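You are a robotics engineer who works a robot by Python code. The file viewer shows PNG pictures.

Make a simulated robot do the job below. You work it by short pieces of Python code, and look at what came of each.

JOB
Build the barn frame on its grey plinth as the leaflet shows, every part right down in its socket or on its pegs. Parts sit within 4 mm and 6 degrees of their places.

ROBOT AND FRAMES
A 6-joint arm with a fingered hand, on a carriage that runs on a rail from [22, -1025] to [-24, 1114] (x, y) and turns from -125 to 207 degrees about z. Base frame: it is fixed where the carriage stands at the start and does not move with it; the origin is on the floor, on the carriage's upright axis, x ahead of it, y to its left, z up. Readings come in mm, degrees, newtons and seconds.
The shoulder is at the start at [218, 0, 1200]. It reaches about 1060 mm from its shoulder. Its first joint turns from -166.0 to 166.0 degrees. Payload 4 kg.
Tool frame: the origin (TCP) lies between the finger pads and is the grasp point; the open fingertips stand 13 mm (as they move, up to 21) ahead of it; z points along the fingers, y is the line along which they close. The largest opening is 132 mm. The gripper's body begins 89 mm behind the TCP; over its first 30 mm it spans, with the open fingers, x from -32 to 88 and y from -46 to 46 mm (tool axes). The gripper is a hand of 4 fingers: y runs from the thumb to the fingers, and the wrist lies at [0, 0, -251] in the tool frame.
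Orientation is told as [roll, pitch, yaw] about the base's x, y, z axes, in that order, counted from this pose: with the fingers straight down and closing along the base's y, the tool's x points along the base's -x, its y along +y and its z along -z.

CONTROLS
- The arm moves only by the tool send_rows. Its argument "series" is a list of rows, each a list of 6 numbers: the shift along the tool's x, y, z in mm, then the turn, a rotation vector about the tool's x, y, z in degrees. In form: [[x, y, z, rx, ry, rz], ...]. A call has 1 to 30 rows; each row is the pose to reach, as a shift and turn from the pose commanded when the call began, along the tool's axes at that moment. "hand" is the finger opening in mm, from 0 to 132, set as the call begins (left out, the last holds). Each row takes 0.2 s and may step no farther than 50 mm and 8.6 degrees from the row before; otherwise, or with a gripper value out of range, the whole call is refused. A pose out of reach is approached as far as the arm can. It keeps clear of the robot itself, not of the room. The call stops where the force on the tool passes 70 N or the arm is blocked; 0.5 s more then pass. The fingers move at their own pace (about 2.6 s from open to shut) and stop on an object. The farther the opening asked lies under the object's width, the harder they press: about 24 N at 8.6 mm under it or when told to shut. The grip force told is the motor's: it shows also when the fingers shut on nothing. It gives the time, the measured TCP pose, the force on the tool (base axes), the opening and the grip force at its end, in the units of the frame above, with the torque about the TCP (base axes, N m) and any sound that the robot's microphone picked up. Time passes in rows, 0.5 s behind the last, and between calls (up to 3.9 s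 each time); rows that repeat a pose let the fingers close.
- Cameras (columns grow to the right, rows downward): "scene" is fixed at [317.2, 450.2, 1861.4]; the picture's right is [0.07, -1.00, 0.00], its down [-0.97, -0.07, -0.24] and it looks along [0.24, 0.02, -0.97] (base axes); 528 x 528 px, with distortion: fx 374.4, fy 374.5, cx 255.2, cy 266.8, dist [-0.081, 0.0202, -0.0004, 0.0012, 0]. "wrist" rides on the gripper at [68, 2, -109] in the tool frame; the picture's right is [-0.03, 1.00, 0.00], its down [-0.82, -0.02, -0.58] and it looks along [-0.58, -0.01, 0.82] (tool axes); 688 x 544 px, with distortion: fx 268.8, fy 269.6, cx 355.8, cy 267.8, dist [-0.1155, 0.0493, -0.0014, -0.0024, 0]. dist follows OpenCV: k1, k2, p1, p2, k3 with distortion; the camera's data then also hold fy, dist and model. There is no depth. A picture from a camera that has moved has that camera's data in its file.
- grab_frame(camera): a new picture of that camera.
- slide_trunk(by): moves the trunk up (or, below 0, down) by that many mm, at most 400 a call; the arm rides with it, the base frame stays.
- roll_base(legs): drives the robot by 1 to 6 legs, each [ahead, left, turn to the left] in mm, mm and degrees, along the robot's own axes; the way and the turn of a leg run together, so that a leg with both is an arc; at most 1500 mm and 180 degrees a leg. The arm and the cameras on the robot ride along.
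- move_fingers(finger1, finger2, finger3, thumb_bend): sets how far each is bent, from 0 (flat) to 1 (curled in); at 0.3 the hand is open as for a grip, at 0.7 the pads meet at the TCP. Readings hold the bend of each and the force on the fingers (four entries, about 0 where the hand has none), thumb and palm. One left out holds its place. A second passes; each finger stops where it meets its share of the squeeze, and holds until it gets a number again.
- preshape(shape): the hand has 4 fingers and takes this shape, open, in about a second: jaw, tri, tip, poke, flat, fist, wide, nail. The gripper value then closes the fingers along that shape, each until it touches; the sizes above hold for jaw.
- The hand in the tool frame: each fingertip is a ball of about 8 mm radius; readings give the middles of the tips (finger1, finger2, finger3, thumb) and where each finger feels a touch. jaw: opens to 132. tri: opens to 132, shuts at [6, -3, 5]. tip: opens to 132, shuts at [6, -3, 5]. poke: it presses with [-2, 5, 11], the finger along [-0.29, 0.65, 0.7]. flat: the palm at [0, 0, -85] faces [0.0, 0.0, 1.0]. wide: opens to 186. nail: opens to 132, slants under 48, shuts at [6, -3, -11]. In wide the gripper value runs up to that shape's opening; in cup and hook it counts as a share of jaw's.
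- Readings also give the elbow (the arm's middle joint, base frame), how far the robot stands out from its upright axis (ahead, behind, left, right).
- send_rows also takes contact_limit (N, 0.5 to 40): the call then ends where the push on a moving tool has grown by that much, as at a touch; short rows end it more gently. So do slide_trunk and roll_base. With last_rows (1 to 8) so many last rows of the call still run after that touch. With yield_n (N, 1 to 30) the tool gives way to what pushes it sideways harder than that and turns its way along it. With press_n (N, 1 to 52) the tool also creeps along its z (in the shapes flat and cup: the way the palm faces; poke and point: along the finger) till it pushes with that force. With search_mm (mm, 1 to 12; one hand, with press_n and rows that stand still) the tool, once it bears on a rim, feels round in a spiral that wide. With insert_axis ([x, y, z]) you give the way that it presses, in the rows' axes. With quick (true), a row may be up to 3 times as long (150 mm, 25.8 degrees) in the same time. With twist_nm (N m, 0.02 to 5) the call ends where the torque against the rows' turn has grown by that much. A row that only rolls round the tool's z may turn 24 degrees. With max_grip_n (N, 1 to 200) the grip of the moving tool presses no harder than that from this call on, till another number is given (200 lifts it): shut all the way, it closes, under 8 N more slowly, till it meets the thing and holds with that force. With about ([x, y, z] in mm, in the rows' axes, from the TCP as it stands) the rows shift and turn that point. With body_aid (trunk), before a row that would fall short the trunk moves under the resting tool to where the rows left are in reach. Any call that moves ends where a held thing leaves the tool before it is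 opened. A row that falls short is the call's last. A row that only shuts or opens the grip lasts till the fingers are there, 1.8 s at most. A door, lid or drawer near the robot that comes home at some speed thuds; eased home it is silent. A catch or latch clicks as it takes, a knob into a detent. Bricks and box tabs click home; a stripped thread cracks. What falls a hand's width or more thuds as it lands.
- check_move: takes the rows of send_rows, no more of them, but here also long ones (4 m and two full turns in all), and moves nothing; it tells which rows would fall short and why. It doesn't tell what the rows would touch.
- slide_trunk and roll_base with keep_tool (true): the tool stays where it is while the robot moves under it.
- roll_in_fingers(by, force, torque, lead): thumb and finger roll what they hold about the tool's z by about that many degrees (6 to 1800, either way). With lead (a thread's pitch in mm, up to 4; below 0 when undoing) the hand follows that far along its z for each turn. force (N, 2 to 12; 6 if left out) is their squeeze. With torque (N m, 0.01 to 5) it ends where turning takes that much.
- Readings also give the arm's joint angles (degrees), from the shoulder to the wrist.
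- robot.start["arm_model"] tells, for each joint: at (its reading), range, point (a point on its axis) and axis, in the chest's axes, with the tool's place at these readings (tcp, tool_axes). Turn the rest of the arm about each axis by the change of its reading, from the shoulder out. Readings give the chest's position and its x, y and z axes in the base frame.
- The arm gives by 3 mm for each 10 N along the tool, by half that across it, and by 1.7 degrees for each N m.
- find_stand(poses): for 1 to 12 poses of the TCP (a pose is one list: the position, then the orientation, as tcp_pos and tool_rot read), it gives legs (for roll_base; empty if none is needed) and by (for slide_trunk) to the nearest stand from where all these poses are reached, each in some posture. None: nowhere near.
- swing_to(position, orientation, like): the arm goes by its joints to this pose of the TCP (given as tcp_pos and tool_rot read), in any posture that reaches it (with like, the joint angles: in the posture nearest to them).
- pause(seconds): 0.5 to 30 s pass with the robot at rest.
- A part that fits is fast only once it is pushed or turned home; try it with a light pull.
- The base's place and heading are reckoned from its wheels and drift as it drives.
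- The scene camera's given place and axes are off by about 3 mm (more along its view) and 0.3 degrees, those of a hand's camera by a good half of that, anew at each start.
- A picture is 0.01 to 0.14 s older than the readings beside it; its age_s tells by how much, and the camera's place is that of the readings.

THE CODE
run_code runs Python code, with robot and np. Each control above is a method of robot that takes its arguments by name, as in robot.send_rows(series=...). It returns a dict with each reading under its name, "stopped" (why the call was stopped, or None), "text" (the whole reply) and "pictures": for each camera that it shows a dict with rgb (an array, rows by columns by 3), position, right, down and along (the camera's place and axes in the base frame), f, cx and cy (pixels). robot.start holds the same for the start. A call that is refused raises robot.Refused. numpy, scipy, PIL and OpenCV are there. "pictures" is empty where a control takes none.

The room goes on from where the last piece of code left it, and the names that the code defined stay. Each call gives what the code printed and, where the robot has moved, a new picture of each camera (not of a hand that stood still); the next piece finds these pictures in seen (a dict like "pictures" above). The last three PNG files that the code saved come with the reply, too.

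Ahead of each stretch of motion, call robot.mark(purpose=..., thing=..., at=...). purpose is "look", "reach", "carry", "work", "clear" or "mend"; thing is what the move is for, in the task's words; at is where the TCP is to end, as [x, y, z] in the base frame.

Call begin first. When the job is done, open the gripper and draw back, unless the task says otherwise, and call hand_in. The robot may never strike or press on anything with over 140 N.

Request:
begin()

```text
The code runs in /workdir/runs/start0.
clock: 0.0
tcp_pos: [804.5, -24.8, 983.2]
tool_rot: [-0.1, 0.0, -0.1]
wrist_force: [0.4, -0.2, 0.2]
wrist_torque: [0.04, 0.02, -0.03]
finger_gap: 131.8
grip_force: 0.1
shape: jaw
bend: [0.3, 0.3, 0.3, 0.3]
finger forces: [0.1, 0.0, 0.0, 0.1, 0.0, 0.0]
fingertips: [[18.1, 74.2, 4.6], [-18.4, 74.3, 4.2], [-18.0, -74.4, 4.7], [17.6, -74.5, 4.8]]
joint angles: [2.4, 41.3, 0.0, 97.6, 0.0, 41.1, -92.4]
elbow: [531.4, -11.5, 1489.4]
trunk travel left (down, up): [-515.0, 114.0]
robot x, y, heading: [1.0, -0.9, 0.1]
stands out: [857.0, 300.0, 1347.0, 1258.0]
chest position: [218.9, 0.2, 1199.7]
chest axes: [[1.0, 0.0, 0.0], [0.0, 1.0, 0.0], [0.0, 0.0, 1.0]]
at 0 s; pictures: scene, wrist
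```

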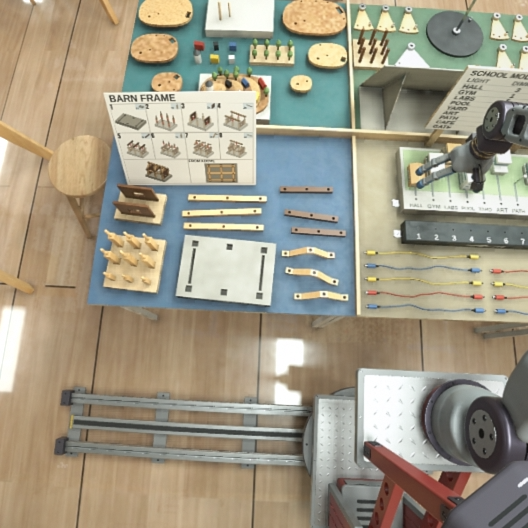

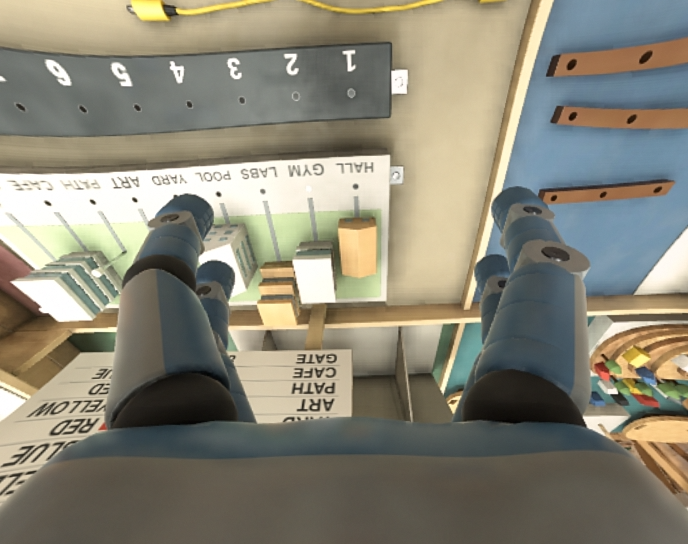

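```python
from PIL import Image
import cv2, json
s=robot.start
print(s.keys())
for k,v in s.items():
    if k not in('pictures','text'): print(k,v)
p=s['pictures']['scene']
print({k:v for k,v in p.items() if k!='rgb'})
print({k:v for k,v in s['pictures']['wrist'].items() if k!='rgb'})
def crop(im,x0,y0,x1,y1,sc,name):
    a=Image.fromarray(np.asarray(im).astype(np.uint8)).crop((x0,y0,x1,y1)).resize((int((x1-x0)*sc),int((y1-y0)*sc)),Image.BICUBIC); a.save(name)
crop(p['rgb'],80,80,370,320,4,'a.png')
crop(p['rgb'],100,85,265,195,7,'b.png')
```

```text
dict_keys(['stopped', 'text', 'clock', 'tcp_pos', 'tool_rot', 'wrist_force', 'wrist_torque', 'finger_gap', 'grip_force', 'shape', 'bend', 'finger forces', 'fingertips', 'joint angles', 'elbow', 'trunk travel left (down, up)', 'robot x, y, heading', 'stands out', 'chest position', 'chest axes', 'pictures', 'arm_model'])
stopped None
clock 0.0
tcp_pos [804.5, -24.8, 983.2]
tool_rot [-0.1, 0.0, -0.1]
wrist_force [0.4, -0.2, 0.2]
wrist_torque [0.04, 0.02, -0.03]
finger_gap 131.8
grip_force 0.1
shape jaw
bend [0.3, 0.3, 0.3, 0.3]
finger forces [0.1, 0.0, 0.0, 0.1, 0.0, 0.0]
fingertips [[18.1, 74.2, 4.6], [-18.4, 74.3, 4.2], [-18.0, -74.4, 4.7], [17.6, -74.5, 4.8]]
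joint angles [2.4, 41.3, 0.0, 97.6, 0.0, 41.1, -92.4]
elbow [531.4, -11.5, 1489.4]
trunk travel left (down, up) [-515.0, 114.0]
robot x, y, heading [1.0, -0.9, 0.1]
stands out [857.0, 300.0, 1347.0, 1258.0]
chest position [218.9, 0.2, 1199.7]
chest axes [[1.0, 0.0, 0.0], [0.0, 1.0, 0.0], [0.0, 0.0, 1.0]]
arm_model {'at': [2.4, 41.28, 0.0, 97.58, 0.0, 41.09, -92.41], 'range': [[-164.0, 164.0], [-84.0, 118.0], [0.0, 0.0], [2.0, 147.0], [-164.0, 164.0], [-115.0, 115.0], [-172.0, 172.0]], 'point': [[0.0, 0.0, -162.5], [0.0, 0.0, 0.0], [83.8, -3.5, 95.6], [309.6, -13.0, 292.2], [418.8, -17.6, 227.9], [586.8, -24.6, 35.4], [586.9, -24.6, -34.6]], 'axis': [[0.0, 0.0, -1.0], [0.042, 0.9991, 0.0], [0.0, 0.0, 0.0], [0.042, 0.9991, 0.0], [0.6573, -0.0276, -0.7531], [0.042, 0.9991, 0.0], [0.0008, 0.0, -1.0]], 'slides': [False, False, False, False, False, False, False], 'tcp': [587.0, -24.7, -216.0], 'tool_axes': [[-1.0, -0.0001, -0.0008], [-0.0001, 1.0, 0.0], [0.0008, 0.0, -1.0]]}
{'position': array([ 317.2,  450.2, 1861.4]), 'right': array([ 0.0672, -0.9977,  0.    ]), 'down': array([-0.9676, -0.0652, -0.2439]), 'along': array([ 0.2433,  0.0164, -0.9698]), 'f': 374.4, 'cx': 255.2, 'cy': 266.8, 'fy': 374.5, 'dist': array([-0.081 ,  0.0202, -0.0004,  0.0012,  0.    ]), 'model': 'radial', 'age_s': 0.089}
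{'position': array([ 736.9,  -22.6, 1093.2]), 'right': array([ 2.630e-02,  9.997e-01, -3.000e-04]), 'down': array([ 0.8154, -0.0212,  0.5786]), 'along': array([ 0.5784, -0.0155, -0.8157]), 'f': 268.8, 'cx': 355.8, 'cy': 267.8, 'fy': 269.6, 'dist': array([-0.1155,  0.0493, -0.0014, -0.0024,  0.    ]), 'model': 'radial', 'age_s': 0.084}
at 0 s; pictures: a.png, b.png
```

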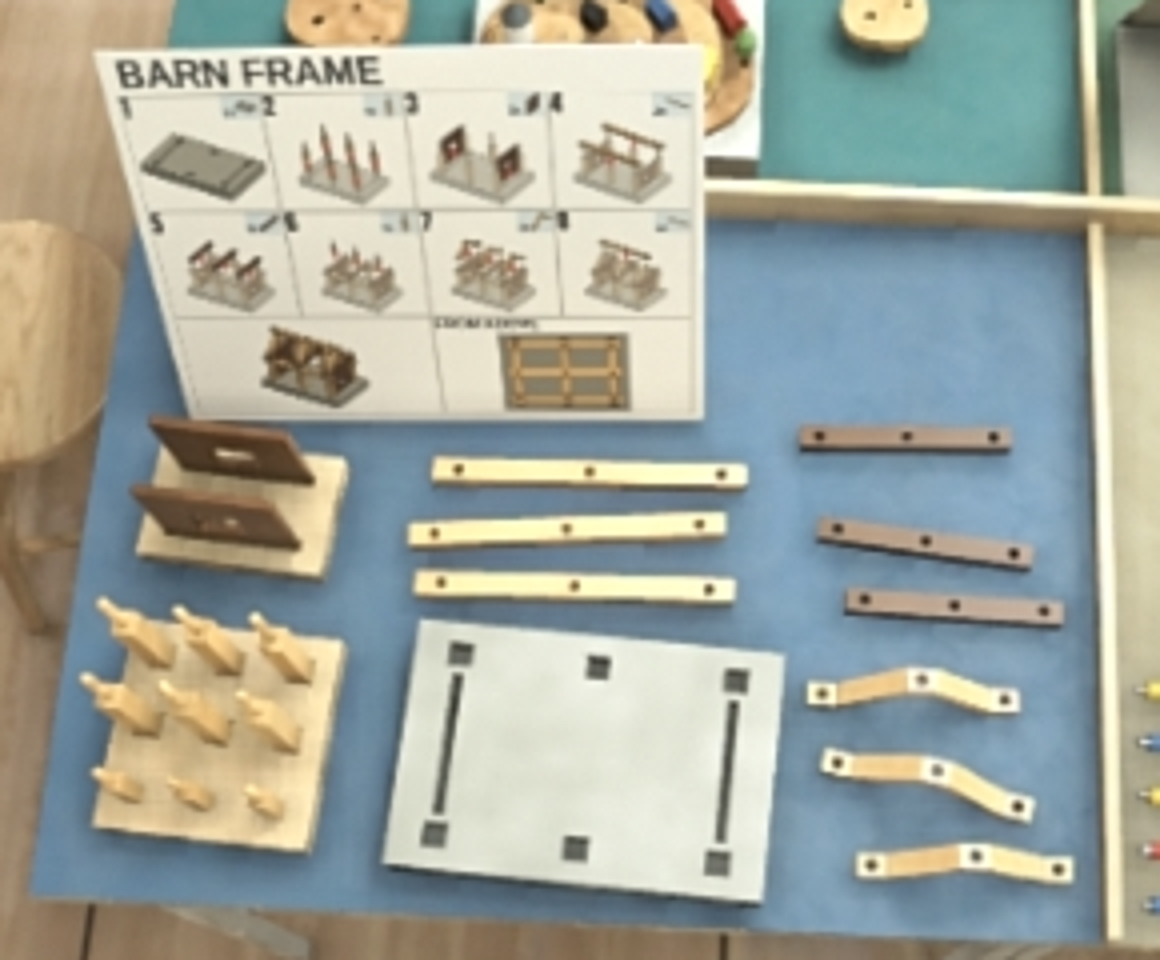

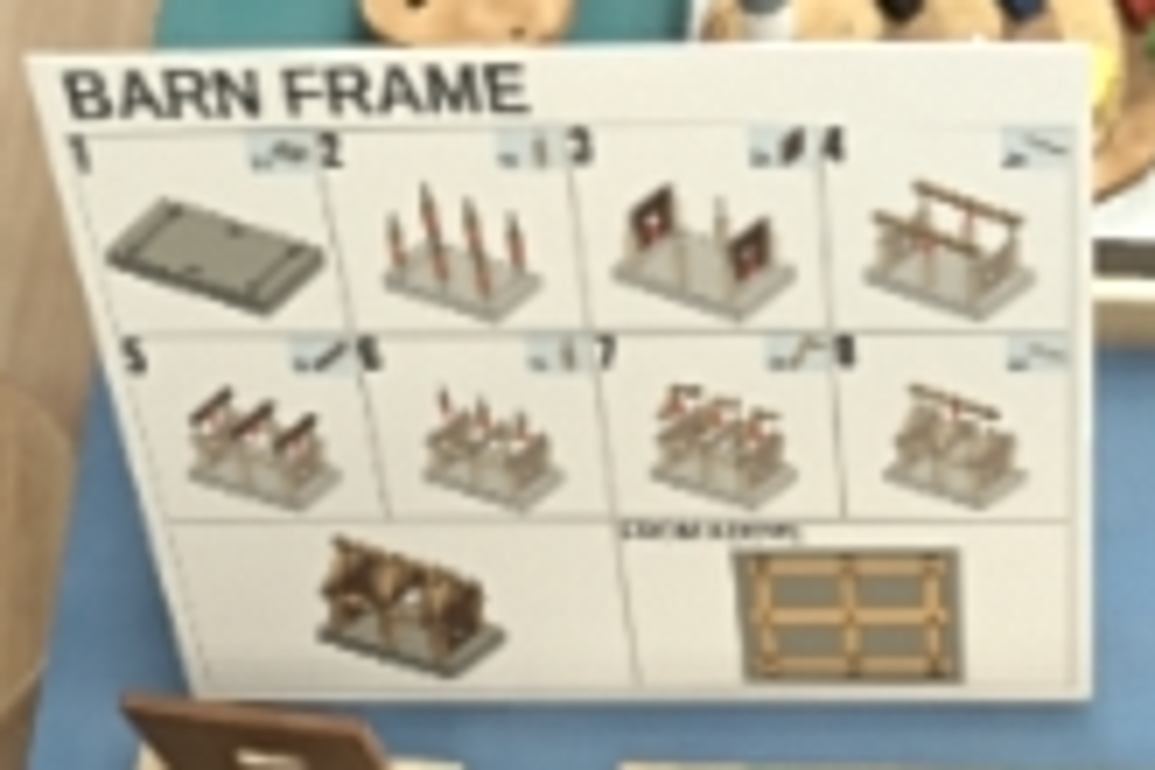

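```python
from scipy.spatial.transform import Rotation as Rot
from scipy.optimize import least_squares
np.set_printoptions(precision=2,suppress=True,linewidth=150)
def Kof(c): return np.array([[c['f'],0,c['cx']],[0,c['fy'],c['cy']],[0,0,1.]])
def Rof(c):
    M=np.array([c['right'],c['down'],c['along']],float); U,_,V=np.linalg.svd(M); return U@V
def ray(c,uv):
    uv=np.array(uv,float).reshape(-1,1,2)
    n=cv2.undistortPointsIter(uv,Kof(c),np.array(c['dist'],float),None,None,(3,100,1e-10)).reshape(-1,2)
    d=np.c_[n,np.ones(len(n))]@Rof(c); return d/np.linalg.norm(d,axis=1)[:,None]
def onz(c,uv,z):
    d=ray(c,uv); P=np.array(c['position']); t=(z-P[2])/d[:,2]; return P+d*t[:,None]
def proj(c,X):
    X=np.array(X,float).reshape(-1,3); q=(X-np.array(c['position']))@Rof(c).T
    x=q[:,0]/q[:,2]; y=q[:,1]/q[:,2]; k1,k2,p1,p2,k3=c['dist']; r2=x*x+y*y; g=1+k1*r2+k2*r2*r2+k3*r2**3
    xd=x*g+2*p1*x*y+p2*(r2+2*x*x); yd=y*g+p1*(r2+2*y*y)+2*p2*x*y
    return np.c_[c['f']*xd+c['cx'],c['fy']*yd+c['cy']]
def tri(obs):
    A=np.zeros((3,3));b=np.zeros(3)
    for c,uv in obs:
        d=ray(c,uv)[0]; M=np.eye(3)-np.outer(d,d); A+=M; b+=M@np.array(c['position'])
    X=np.linalg.solve(A,b); return X,[np.round(proj(c,X)[0]-uv,1) for c,uv in obs]
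S0=s['pictures']['scene']; W0=s['pictures']['wrist']
fr=[robot.grab_frame(camera='scene') for i in range(2)]
print(fr[0].keys())
a=[f['pictures']['scene']['rgb'].astype(float) for f in fr]
print(np.std(a[0]-a[1]),np.std(a[0]-S0['rgb']))
crop(W0['rgb'],500,20,688,230,5,'a.png')
crop(S0['rgb'],270,175,360,310,8,'b.png')
```

```text
dict_keys(['stopped', 'text', 'taken', 'pictures'])
1.096398939070728 1.101243876313215
at 0 s; pictures: a.png, b.png
```

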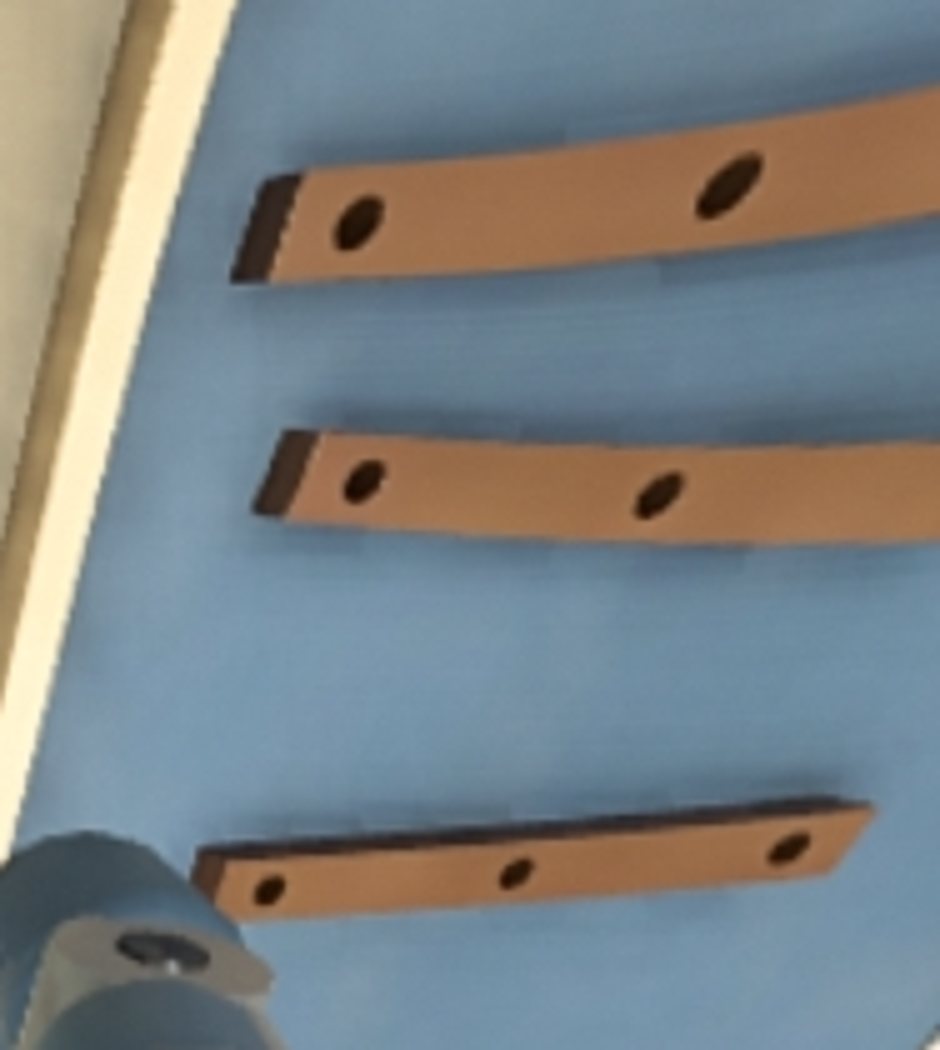

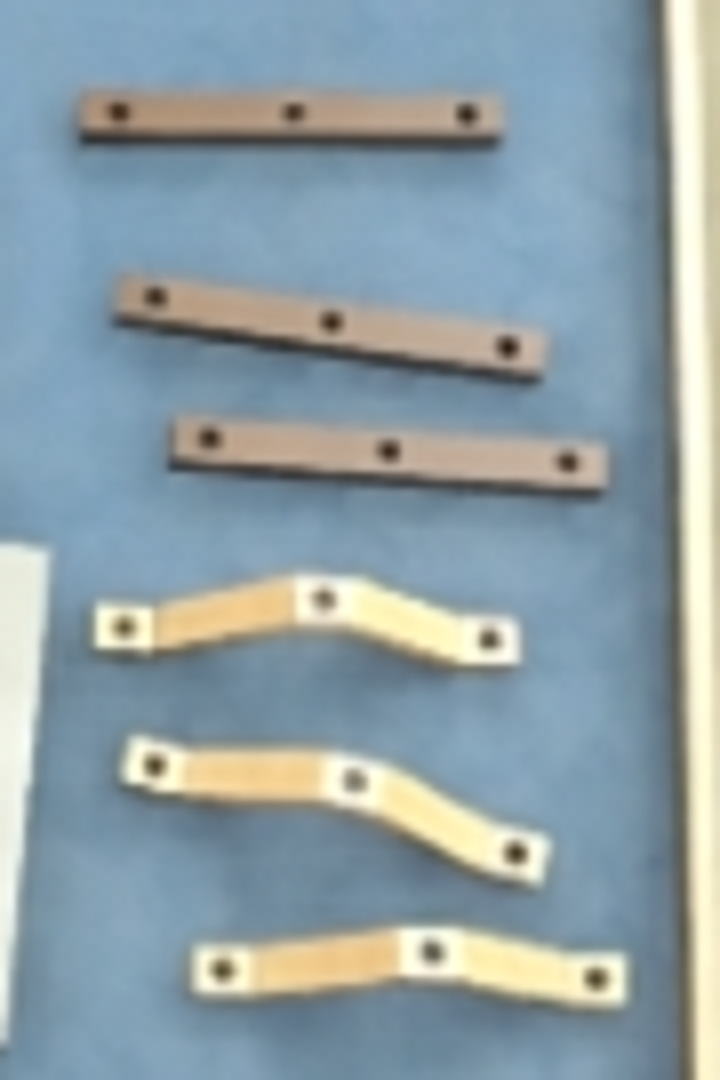

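```python
def cp(x0,y0,sc): return lambda u,v: np.array([x0+u/sc-.5,y0+v/sc-.5])
w=cp(500,20,5); q=cp(270,175,8)
pairs=[(w(359,223),q(567,461)),(w(729,186),q(388,450)),(w(364,481),q(507,346)),(w(659,495),q(331,321)),(w(269,890),q(466,114)),(w(516,873),q(293,112)),(w(789,849),q(119,111))]
for a,b in pairs: print(tri([(W0,a),(S0,b)]))
```

```text
(array([723.52, 208.71, 751.64]), [array([0.3, 2.4]), array([0.2, 0.7])])
(array([723.72, 279.33, 750.69]), [array([-0.2,  2.3]), array([0.2, 0.6])])
(array([770.6 , 233.08, 750.5 ]), [array([0.2, 1.9]), array([0.2, 0.7])])
(array([776.41, 303.41, 750.21]), [array([-0.1,  1.9]), array([0.1, 0.6])])
(array([871.06, 251.13, 748.8 ]), [array([0. , 1.5]), array([0. , 0.7])])
(array([866.82, 321.53, 748.97]), [array([-0. ,  1.5]), array([0. , 0.6])])
(array([862.6 , 392.08, 748.86]), [array([-0.1,  1.3]), array([0. , 0.6])])
at 0 s; pictures: none, as the robot has not moved
```

```python
Sm=dict(S0); Sm['rgb']=np.mean([robot.grab_frame(camera='scene')['pictures']['scene']['rgb'].astype(float) for i in range(6)],0)
q=cp(80,80,4)
print('sockets',onz(S0,[q(460,654),q(598,667),q(736,681),q(434,833),q(575,848),q(717,863)],755))
print('plinth',onz(S0,[q(421,620),q(785,655),q(762,901),q(385,863)],755))
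print('long',onz(S0,[q(458,469),q(589,471),q(721,474),q(434,533),q(566,528),q(699,524),q(440,582),q(574,585),q(709,589)],750))
print('rack',onz(S0,[q(345,641),q(309,851),q(94,824)],755))
print('wallrack',onz(S0,[q(346,458),q(324,577),q(137,552)],755))
print('leaflet bottom',onz(S0,[q(190,417),q(703,419)],739))
for z in (850,900,950): print('leaflet top',z,onz(S0,[q(96,50),q(702,45)],z))
crop(Sm['rgb'],95,175,180,300,9,'a.png')
crop(Sm['rgb'],170,185,285,312,8,'b.png')
print(robot.find_stand(poses=[[600,620,800,0,0,0],[600,880,800,0,0,0],[800,880,850,0,0,0],[870,320,760,0,0,0],[550,270,760,0,0,0]]))
```

```text
sockets [[658.13 662.14 755.  ]
 [654.7  554.15 755.  ]
 [650.58 447.02 755.  ]
 [516.2  666.71 755.  ]
 [512.11 559.45 755.  ]
 [507.97 452.42 755.  ]]
plinth [[683.85 695.76 755.  ]
 [674.09 410.46 755.  ]
 [481.66 417.18 755.  ]
 [490.83 701.16 755.  ]]
long [[815.42 681.96 750.  ]
 [820.35 576.03 750.  ]
 [824.72 469.77 750.  ]
 [759.02 694.99 750.  ]
 [770.   590.01 750.  ]
 [780.37 484.47 750.  ]
 [718.   685.46 750.  ]
 [722.35 579.29 750.  ]
 [726.06 472.87 750.  ]]
rack [[662.83 753.39 755.  ]
 [495.86 759.9  755.  ]
 [504.75 928.77 755.  ]]
wallrack [[817.29 772.89 755.  ]
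 [714.55 776.99 755.  ]
 [726.39 931.16 755.  ]]
leaflet bottom [[853.9  913.56 739.  ]
 [877.76 487.88 739.  ]]
leaflet top 850 [[1124.87 1002.03  850.  ]
 [1154.06  507.56  850.  ]]
leaflet top 900 [[1084.94  974.75  900.  ]
 [1112.69  504.72  900.  ]]
leaflet top 950 [[1045.01  947.47  950.  ]
 [1071.32  501.89  950.  ]]
{'stopped': None, 'text': 'legs: [[-11.1, 524.8, 0.0]]\nby: -100.0', 'legs': [[-11.1, 524.8, 0.0]], 'by': -100.0, 'pictures': {}}
at 0 s; pictures: scene, wrist, a.png, b.png
```

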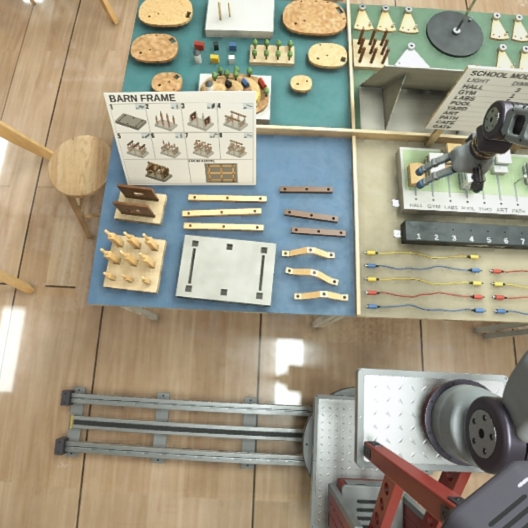

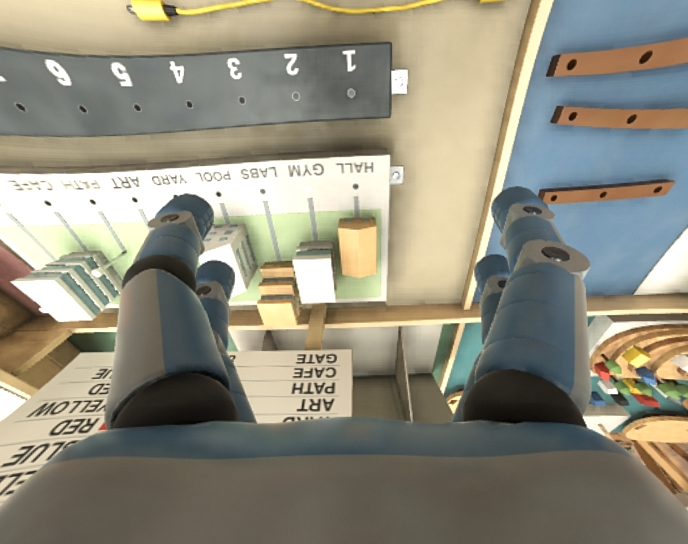

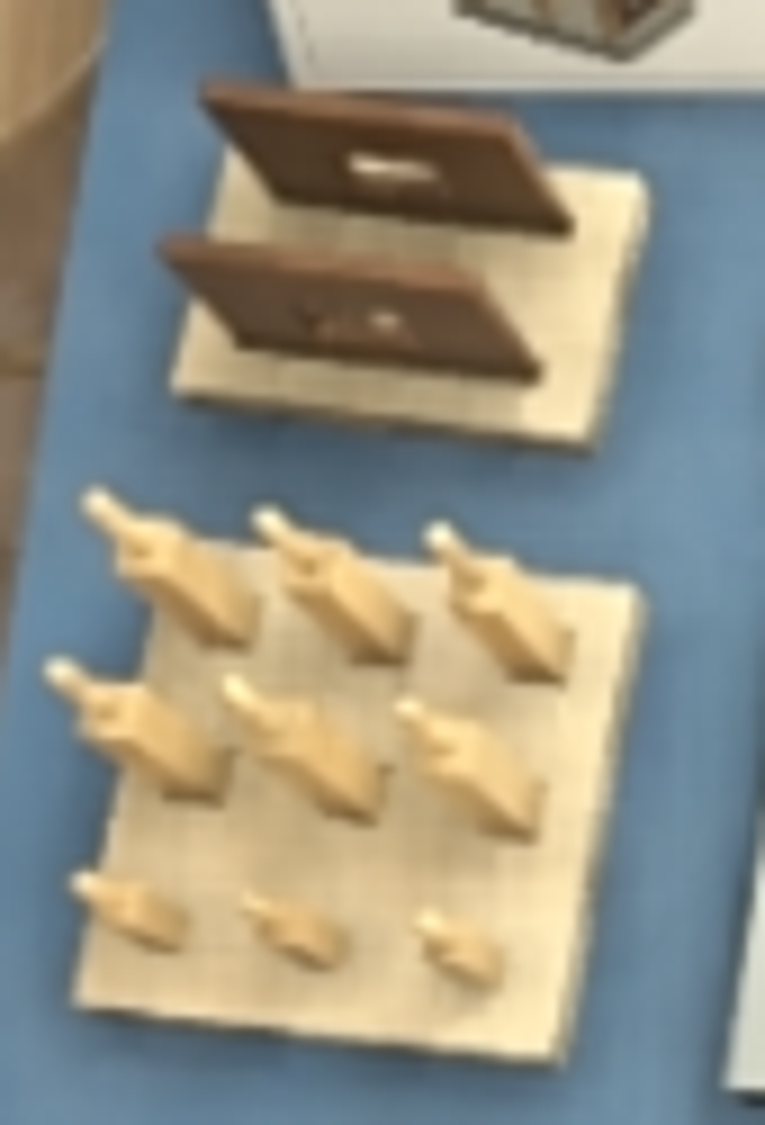

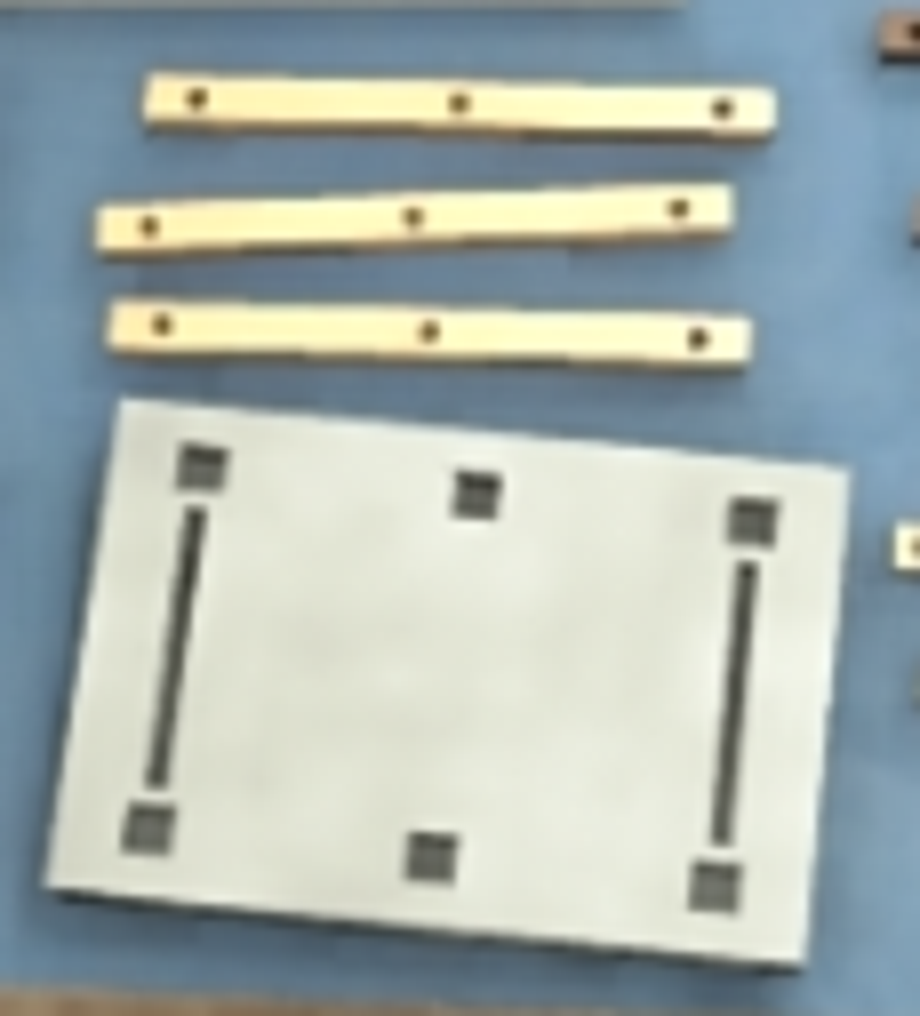

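```python
R0=np.diag([-1.,1,-1])
def Rt(rpy): return Rot.from_euler('xyz',rpy,degrees=True).as_matrix()@R0
st=dict(s); LOG=[]; PIC={}
def upd(r,show=True):
    global st
    st=r; LOG.append({k:v for k,v in r.items() if k!='pictures'})
    if show:
        print('stop:',r['stopped'],'| tcp',r['tcp_pos'],r['tool_rot'],'| F',r['wrist_force'],'T',r['wrist_torque'],'| gap',r['finger_gap'],'grip',r['grip_force'],'| t',r['clock'])
        for l in r['text'].split('\n'):
            if not any(l.startswith(k) for k in ['clock','tcp_pos','tool_rot','wrist_','finger','grip_force','shape','bend','joint angles','elbow','trunk travel','robot x','stands out','chest']): print('   >',l)
    return r
def shot(name,cam='wrist'):
    c=dict(robot.grab_frame(camera=cam)['pictures'][cam]); c['tcp']=np.array(st['tcp_pos']); c['rot']=np.array(st['tool_rot']); c['tips']=st['fingertips']; PIC[name]=c; return c
robot.mark(purpose='reach',thing='stand in front of the grey plinth',at=[792,565,983])
r=upd(robot.roll_base(legs=[[-12.0,590,0]]))
print(r['text'])
c=shot('a1')
Image.fromarray(c['rgb']).rotate(180).resize((1376,1088),Image.BICUBIC).save('a.png')
```

```text
stop: None | tcp [791.8, 557.9, 984.5] [0.0, -0.1, -0.3] | F [0.8, 0.5, -0.2] T [0.01, 0.02, -0.03] | gap 131.8 grip 0.0 | t 3.5
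clock: 3.5
tcp_pos: [791.8, 557.9, 984.5]
tool_rot: [0.0, -0.1, -0.3]
wrist_force: [0.8, 0.5, -0.2]
wrist_torque: [0.01, 0.02, -0.03]
finger_gap: 131.8
grip_force: 0.0
shape: jaw
bend: [0.3, 0.3, 0.3, 0.3]
finger forces: [0.0, 0.1, 0.0, 0.1, 0.1, 0.0]
fingertips: [[18.1, 74.2, 4.6], [-18.4, 74.3, 4.2], [-18.0, -74.4, 4.7], [17.6, -74.5, 4.8]]
joint angles: [2.4, 41.3, 0.0, 97.6, 0.0, 41.1, -92.4]
elbow: [513.4, 569.7, 1493.4]
trunk travel left (down, up): [-515.0, 114.0]
robot x, y, heading: [-15.0, 586.6, -0.2]
stands out: [857.0, 300.0, 762.0, 1844.0]
chest position: [205.6, 584.7, 1199.8]
chest axes: [[1.0, -0.0049, 0.0], [0.0049, 1.0, 0.0], [0.0, 0.0, 1.0]]
at 3 s; pictures: scene, wrist, a.png
```

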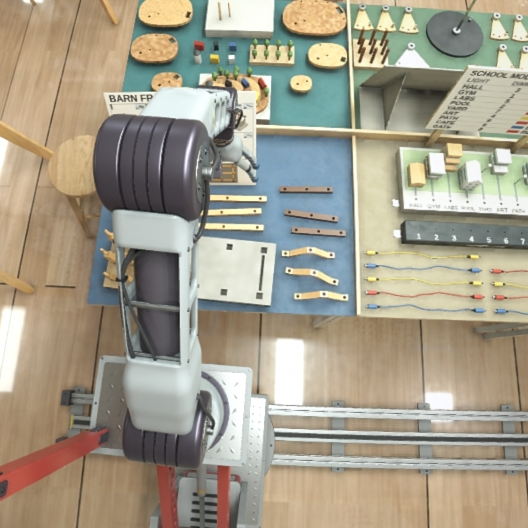

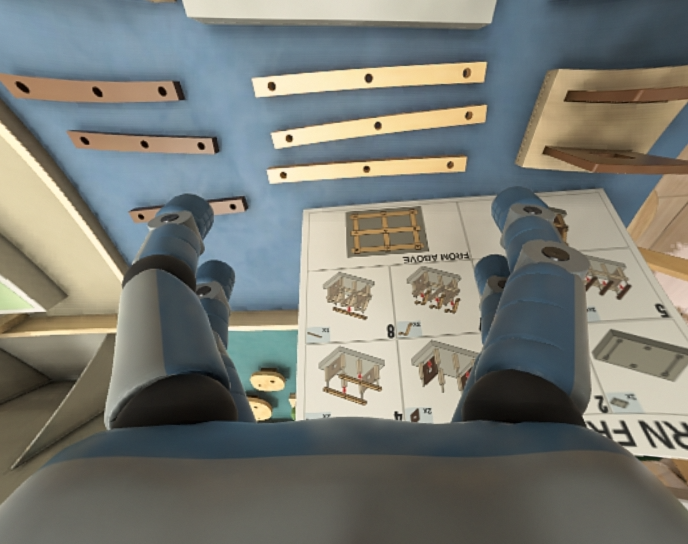

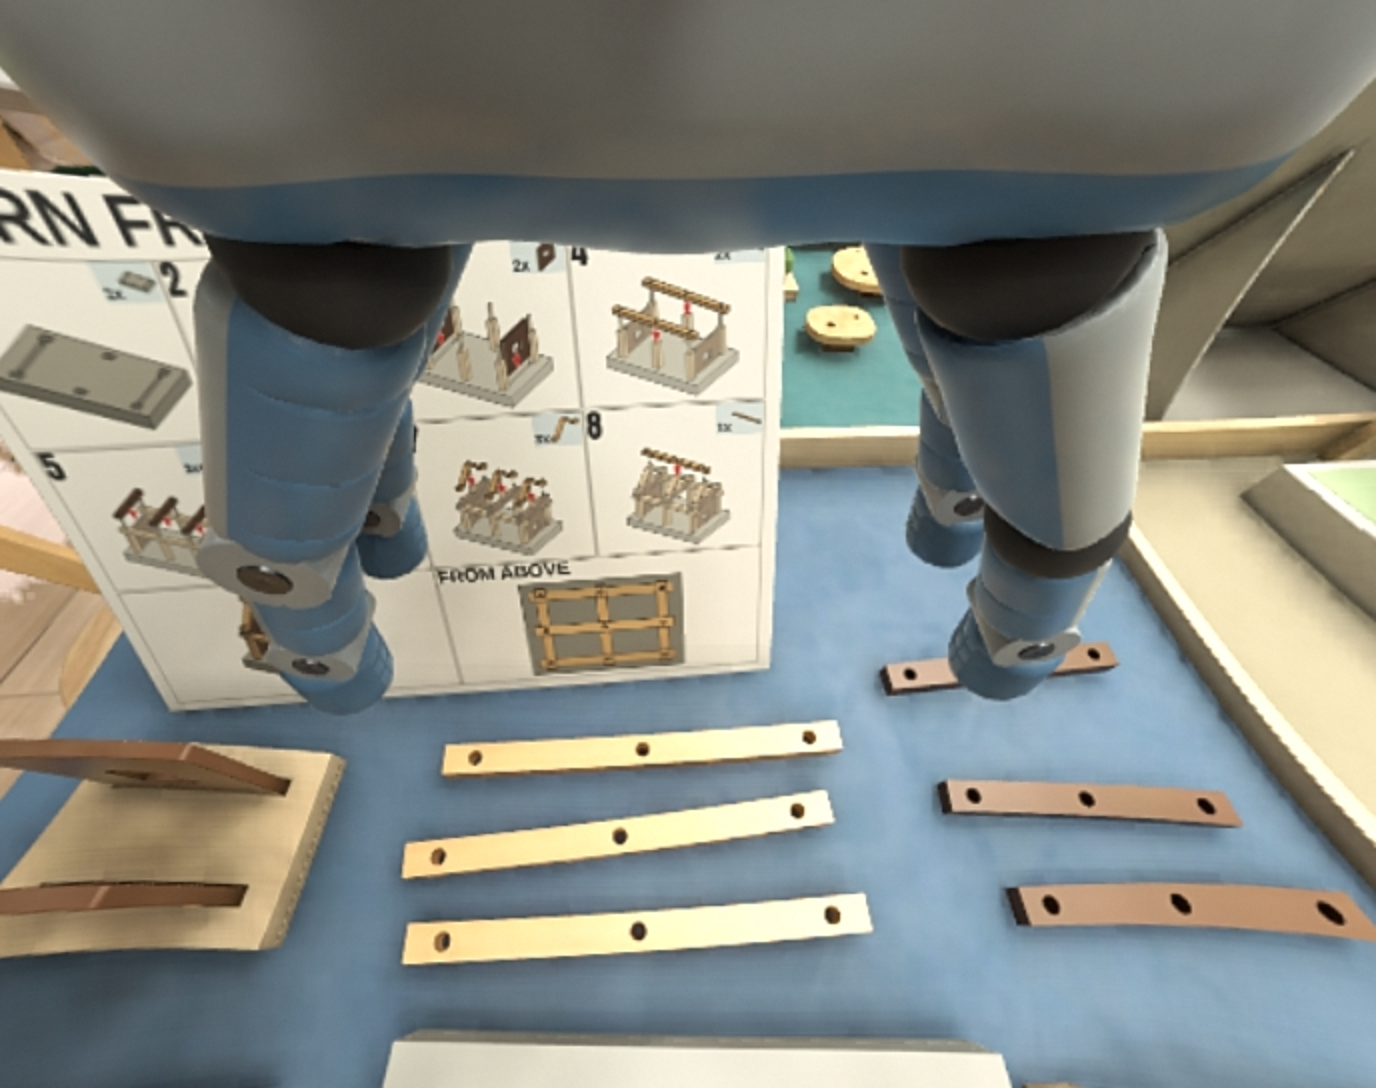

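```python
im=np.rot90(PIC['a1']['rgb'],2)
crop(im,200,115,400,345,6,'a.png')
crop(im,0,120,130,300,6,'b.png')
print({k:v for k,v in PIC['a1'].items() if k!='rgb'})
```

```text
{'position': array([ 724.8,  559.7, 1093.2]), 'right': array([ 0.03,  1.  , -0.  ]), 'down': array([ 0.82, -0.02,  0.58]), 'along': array([ 0.58, -0.02, -0.82]), 'f': 268.8, 'cx': 355.8, 'cy': 267.8, 'fy': 269.6, 'dist': array([-0.12,  0.05, -0.  , -0.  ,  0.  ]), 'model': 'radial', 'age_s': 0.099, 'tcp': array([791.8, 557.9, 984.5]), 'rot': array([ 0. , -0.1, -0.3]), 'tips': [[18.1, 74.2, 4.6], [-18.4, 74.3, 4.2], [-18.0, -74.4, 4.7], [17.6, -74.5, 4.8]]}
at 3 s; pictures: a.png, b.png
```

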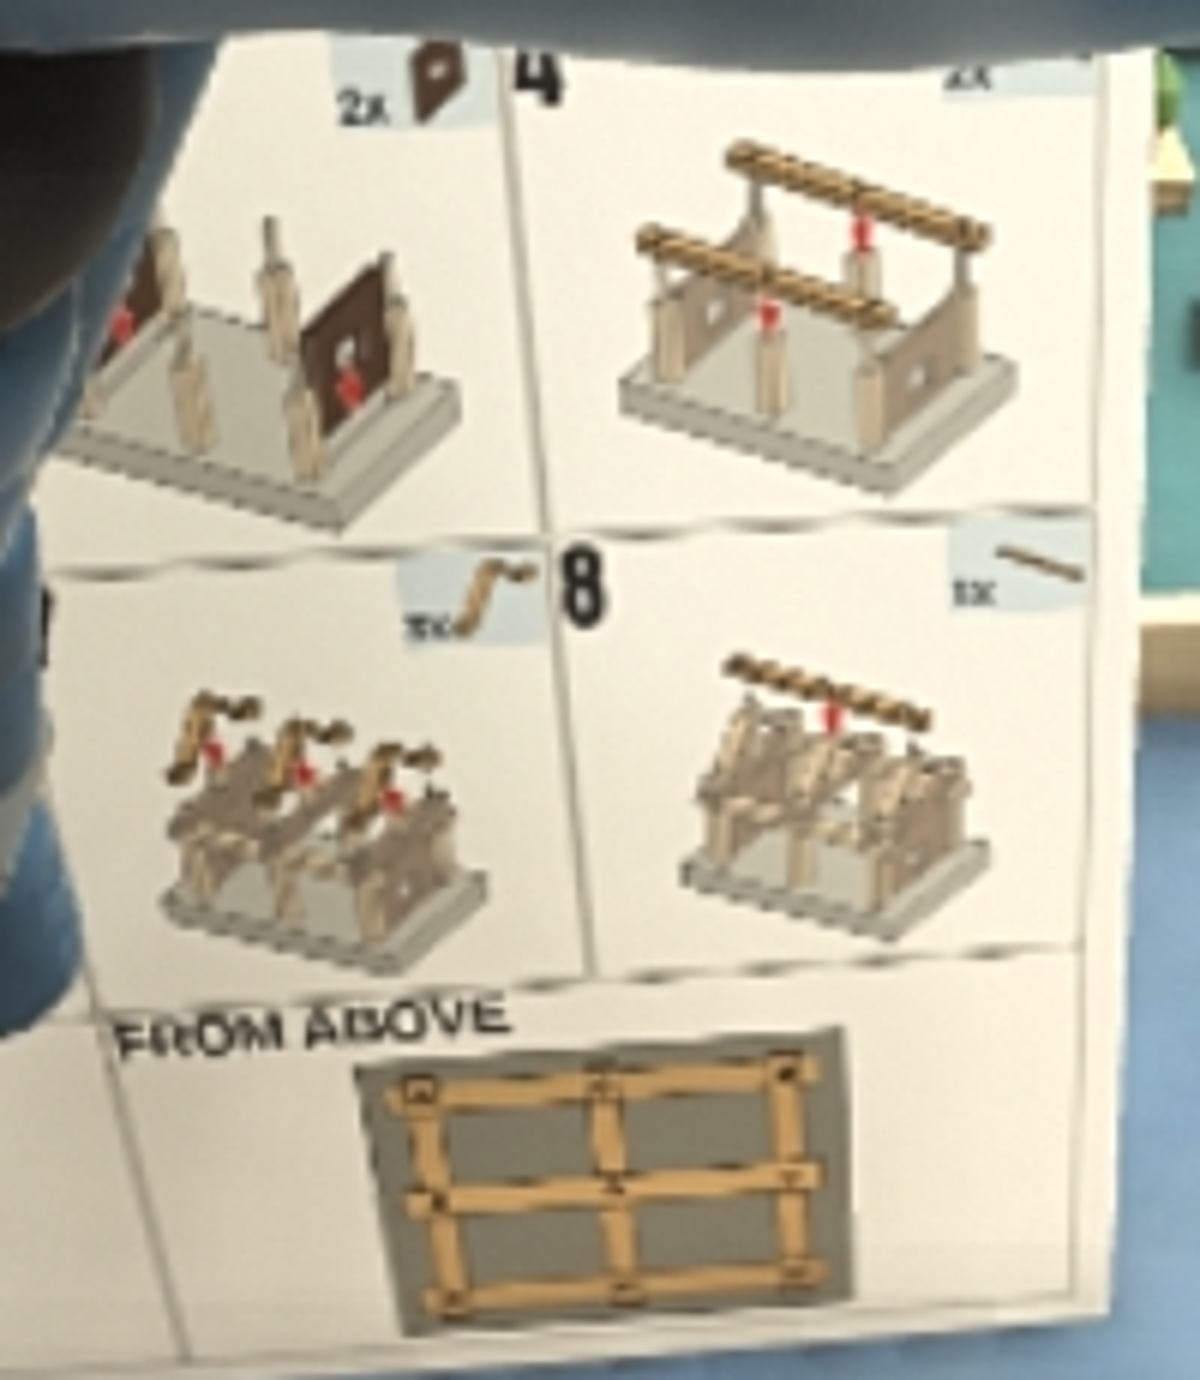

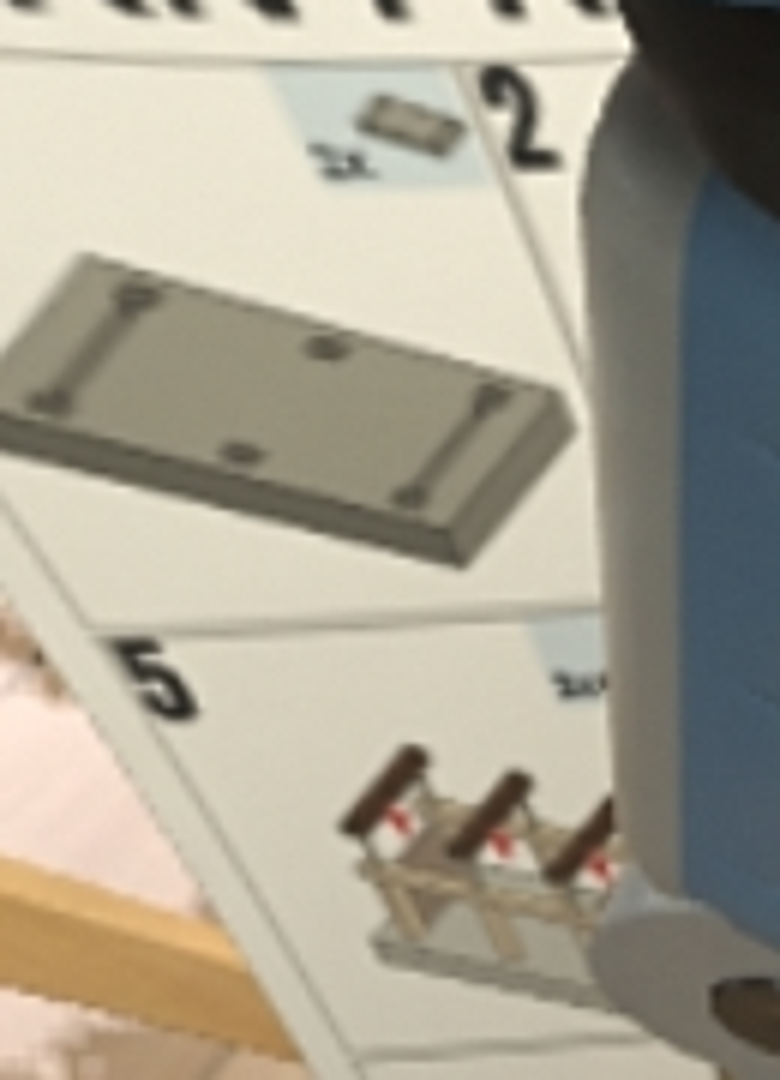

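```python
from scipy.spatial.transform import Slerp
cmd=dict(p=np.array([791.6,558.0,983.8]),R=Rt([0,0,-0.3]))
def meas(): return np.array(st['tcp_pos'],float),Rt(st['tool_rot'])
def sync(): cmd['p'],cmd['R']=meas()
def rpy(R): return Rot.from_matrix(R@R0).as_euler('xyz',degrees=True)
def torow(p,R): return list(map(float,np.r_[cmd['R'].T@(np.array(p)-cmd['p']),np.degrees(Rot.from_matrix(cmd['R'].T@R).as_rotvec())]))
def asR(o):
    if o is None: return None
    if np.isscalar(o): return Rt([0,0,o])
    o=np.array(o,float); return o if o.shape==(3,3) else Rt(o)
def plan(wps,step=42,astep=7.8,blend=25,ease=True,nmin=1):
    # wps: list of (pos, orientation or None); corners are rounded
    P=[cmd['p']];Rs=[cmd['R']]
    for p,o in wps:
        P.append(np.array(p,float)); Rs.append(asR(o) if o is not None else Rs[-1])
    L=[0]
    for i in range(1,len(P)):
        a=np.degrees(Rot.from_matrix(Rs[i-1].T@Rs[i]).magnitude())
        L.append(L[-1]+max(np.linalg.norm(P[i]-P[i-1]),a*step/astep,1e-3))
    L=np.array(L); P=np.array(P); sl=Slerp(L,Rot.from_matrix(Rs))
    def pos(u):
        w=min(blend,u,L[-1]-u) if len(P)>2 else 0
        us=np.linspace(u-w,u+w,11); return np.array([np.interp(us,L,P[:,k]).mean() for k in range(3)])
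    n=max(nmin,int(np.ceil(L[-1]/step+(1.0 if ease else 0)-1e-6)))
    wt=np.ones(n)
    if ease and n>=3: wt[0]=.6; wt[-1]=.4
    us=np.clip(np.cumsum(wt)/wt.sum()*L[-1],0,L[-1])
    return [(pos(u),sl(u).as_matrix()) for u in us]
def send(poses,show=True,resync=False,**kw):
    rows=[torow(p,R) for p,R in poses]
    r=upd(robot.send_rows(series=rows,**kw),show)
    if r['stopped'] or resync or 'press_n' in kw or 'yield_n' in kw: sync()
    else:
        cmd['p'],cmd['R']=np.array(poses[-1][0],float),poses[-1][1]
        p,R=meas()
        if show: print('   meas-cmd',p-cmd['p'],np.degrees(Rot.from_matrix(R@cmd['R'].T).as_rotvec()))
    return r
def go(wps,step=42,astep=7.8,blend=25,ease=True,nmin=1,hold=0,**kw):
    ps=plan(wps,step,astep,blend,ease,nmin); ps+= [ps[-1]]*hold
    while len(ps)>30:
        r=send(ps[:30],**kw); ps=ps[30:]
        if r['stopped']: return r
    return send(ps,**kw)
def chk(wps): print(robot.check_move(series=[torow(p,asR(o)) for p,o in wps])['text'])
chk([([560,700,960],0),([580,850,830],0),([510,450,830],0),([580,560,980],-90),([866,320,900],-90),([866,320,745],-90),([540,270,790],-90),([790,850,830],-90)])
robot.mark(purpose='reach',thing='first post in the rack',at=[560,690,960])
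go([([560,690,960],0)])
c=shot('a2')
def big(c,name='a.png',sc=2): Image.fromarray(np.asarray(c['rgb']).astype(np.uint8)).resize((int(688*sc),int(544*sc)),Image.BICUBIC).save(name)
big(c)
```

```text
every row is in reach
fingertips at the last pose, as now bent (base frame): [[865.0, 867.0, 825.0], [865.0, 831.0, 825.0], [717.0, 831.0, 825.0], [717.0, 867.0, 825.0]]
stop: None | tcp [560.5, 686.7, 959.8] [0.0, -0.2, -0.3] | F [-0.8, 0.4, 0.2] T [0.01, -0.01, 0.0] | gap 131.8 grip 0.0 | t 5.5
   > joints allow a turn about the tool's z of: [240.0, -100.0]
   meas-cmd [ 0.5 -3.3 -0.2] [-0.  -0.2 -0.3]
at 5 s; pictures: scene, wrist, a.png
```

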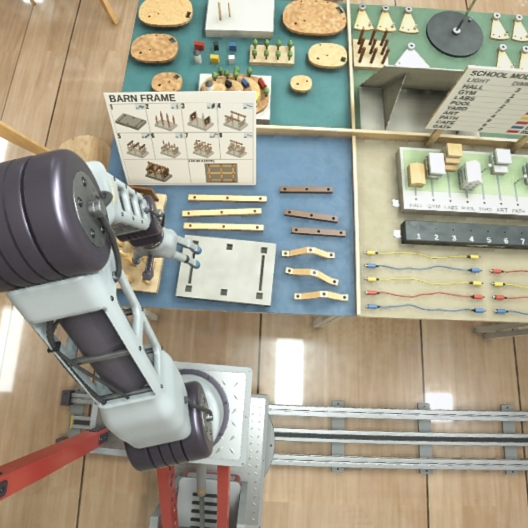

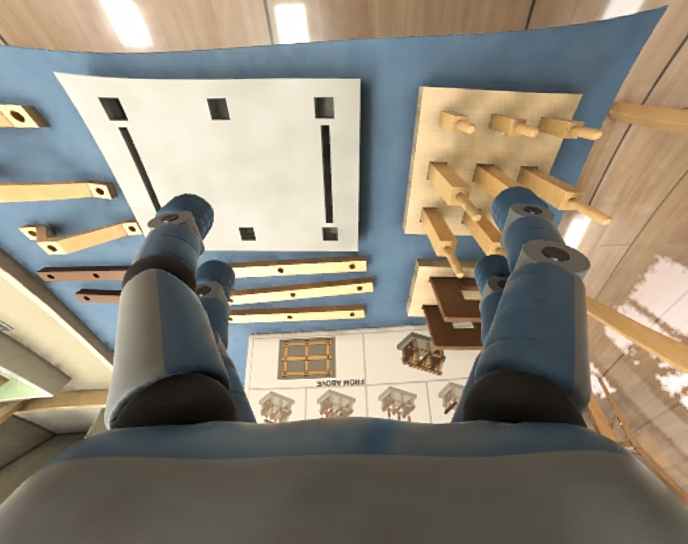

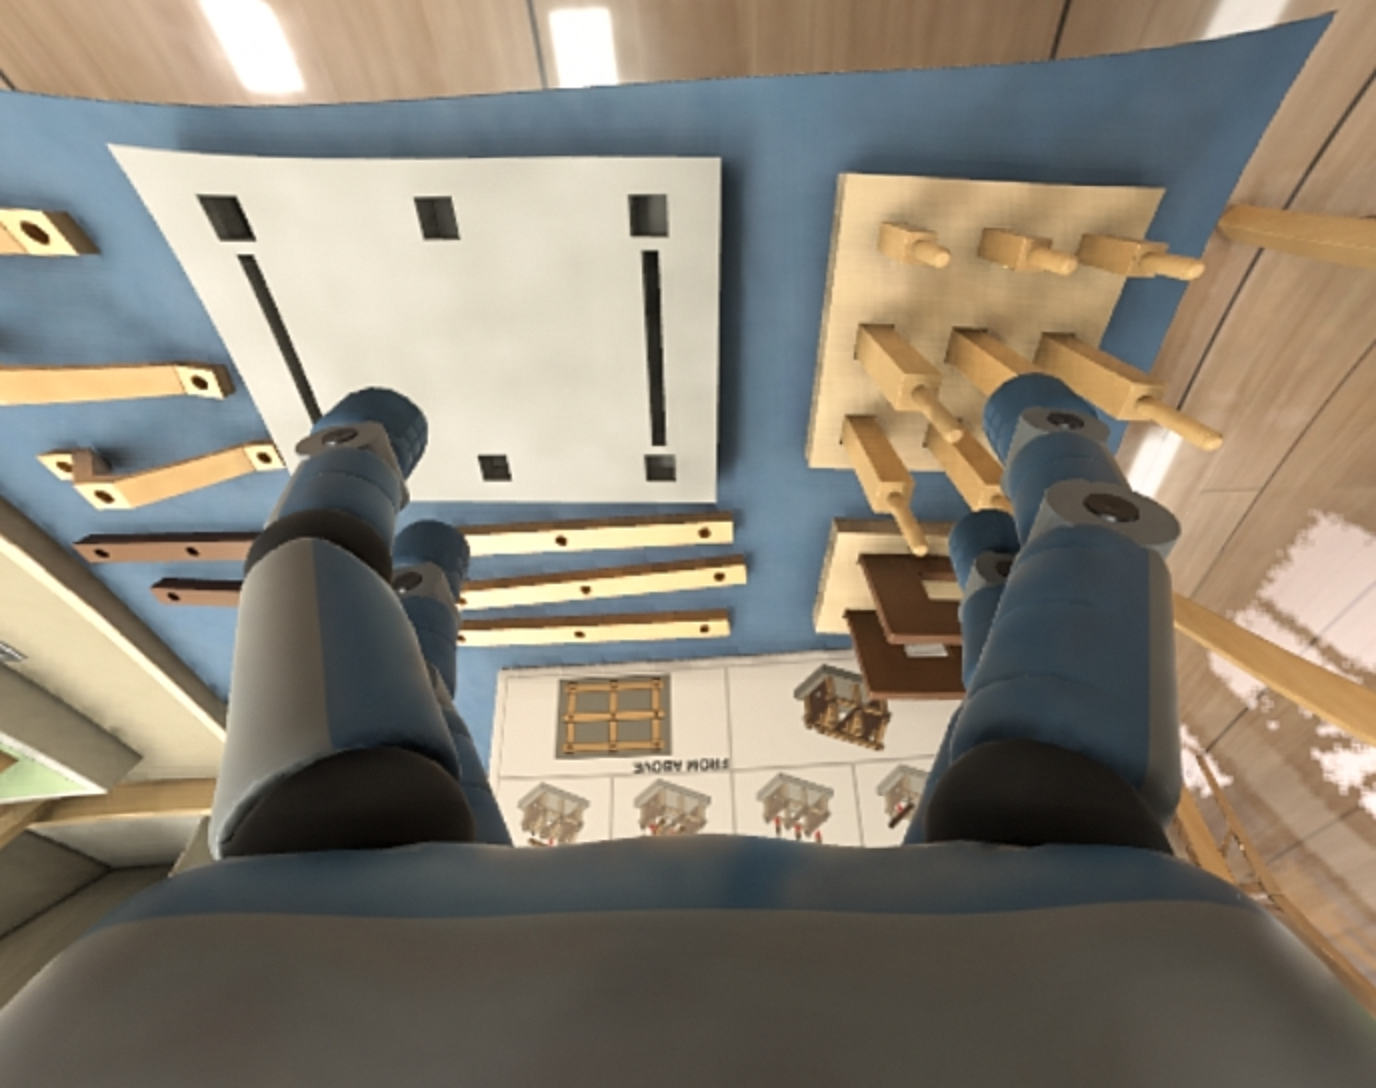

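```python
np.set_printoptions(precision=4,suppress=True,linewidth=150)
for c,t,o in [(W0,s['tcp_pos'],s['tool_rot']),(PIC['a1'],PIC['a1']['tcp'],PIC['a1']['rot']),(st['pictures']['wrist'],st['tcp_pos'],st['tool_rot']),(PIC['a2'],PIC['a2']['tcp'],PIC['a2']['rot'])]:
    R=Rt(o); print(c['position'],c['right'],c['along'],'in tool',R.T@(c['position']-np.array(t)),R.T@c['right'],R.T@c['along'])
print(st['text'])
print(robot.grab_frame(camera='wrist')['text'])
np.set_printoptions(precision=2,suppress=True,linewidth=150)
crop(PIC['a2']['rgb'],395,75,625,290,5,'a.png')
crop(PIC['a2']['rgb'],50,65,370,260,4,'b.png')
crop(np.rot90(PIC['a2']['rgb'],2),190,115,450,225,5,'c.png')
```

```text
Traceback (most recent call last):
  File "code8", line 3, in <module>
    for c,t,o in [(W0,s['tcp_pos'],s['tool_rot']),(PIC['a1'],PIC['a1']['tcp'],PIC['a1']['rot']),(st['pictures']['wrist'],st['tcp_pos'],st['tool_rot']),(PIC['a2'],PIC['a2']['tcp'],PIC['a2']['rot'])]:
                                                                                                 ~~~~~~~~~~~~~~^^^^^^^^^
KeyError: 'wrist'
at 5 s; pictures: none, as the robot has not moved
```

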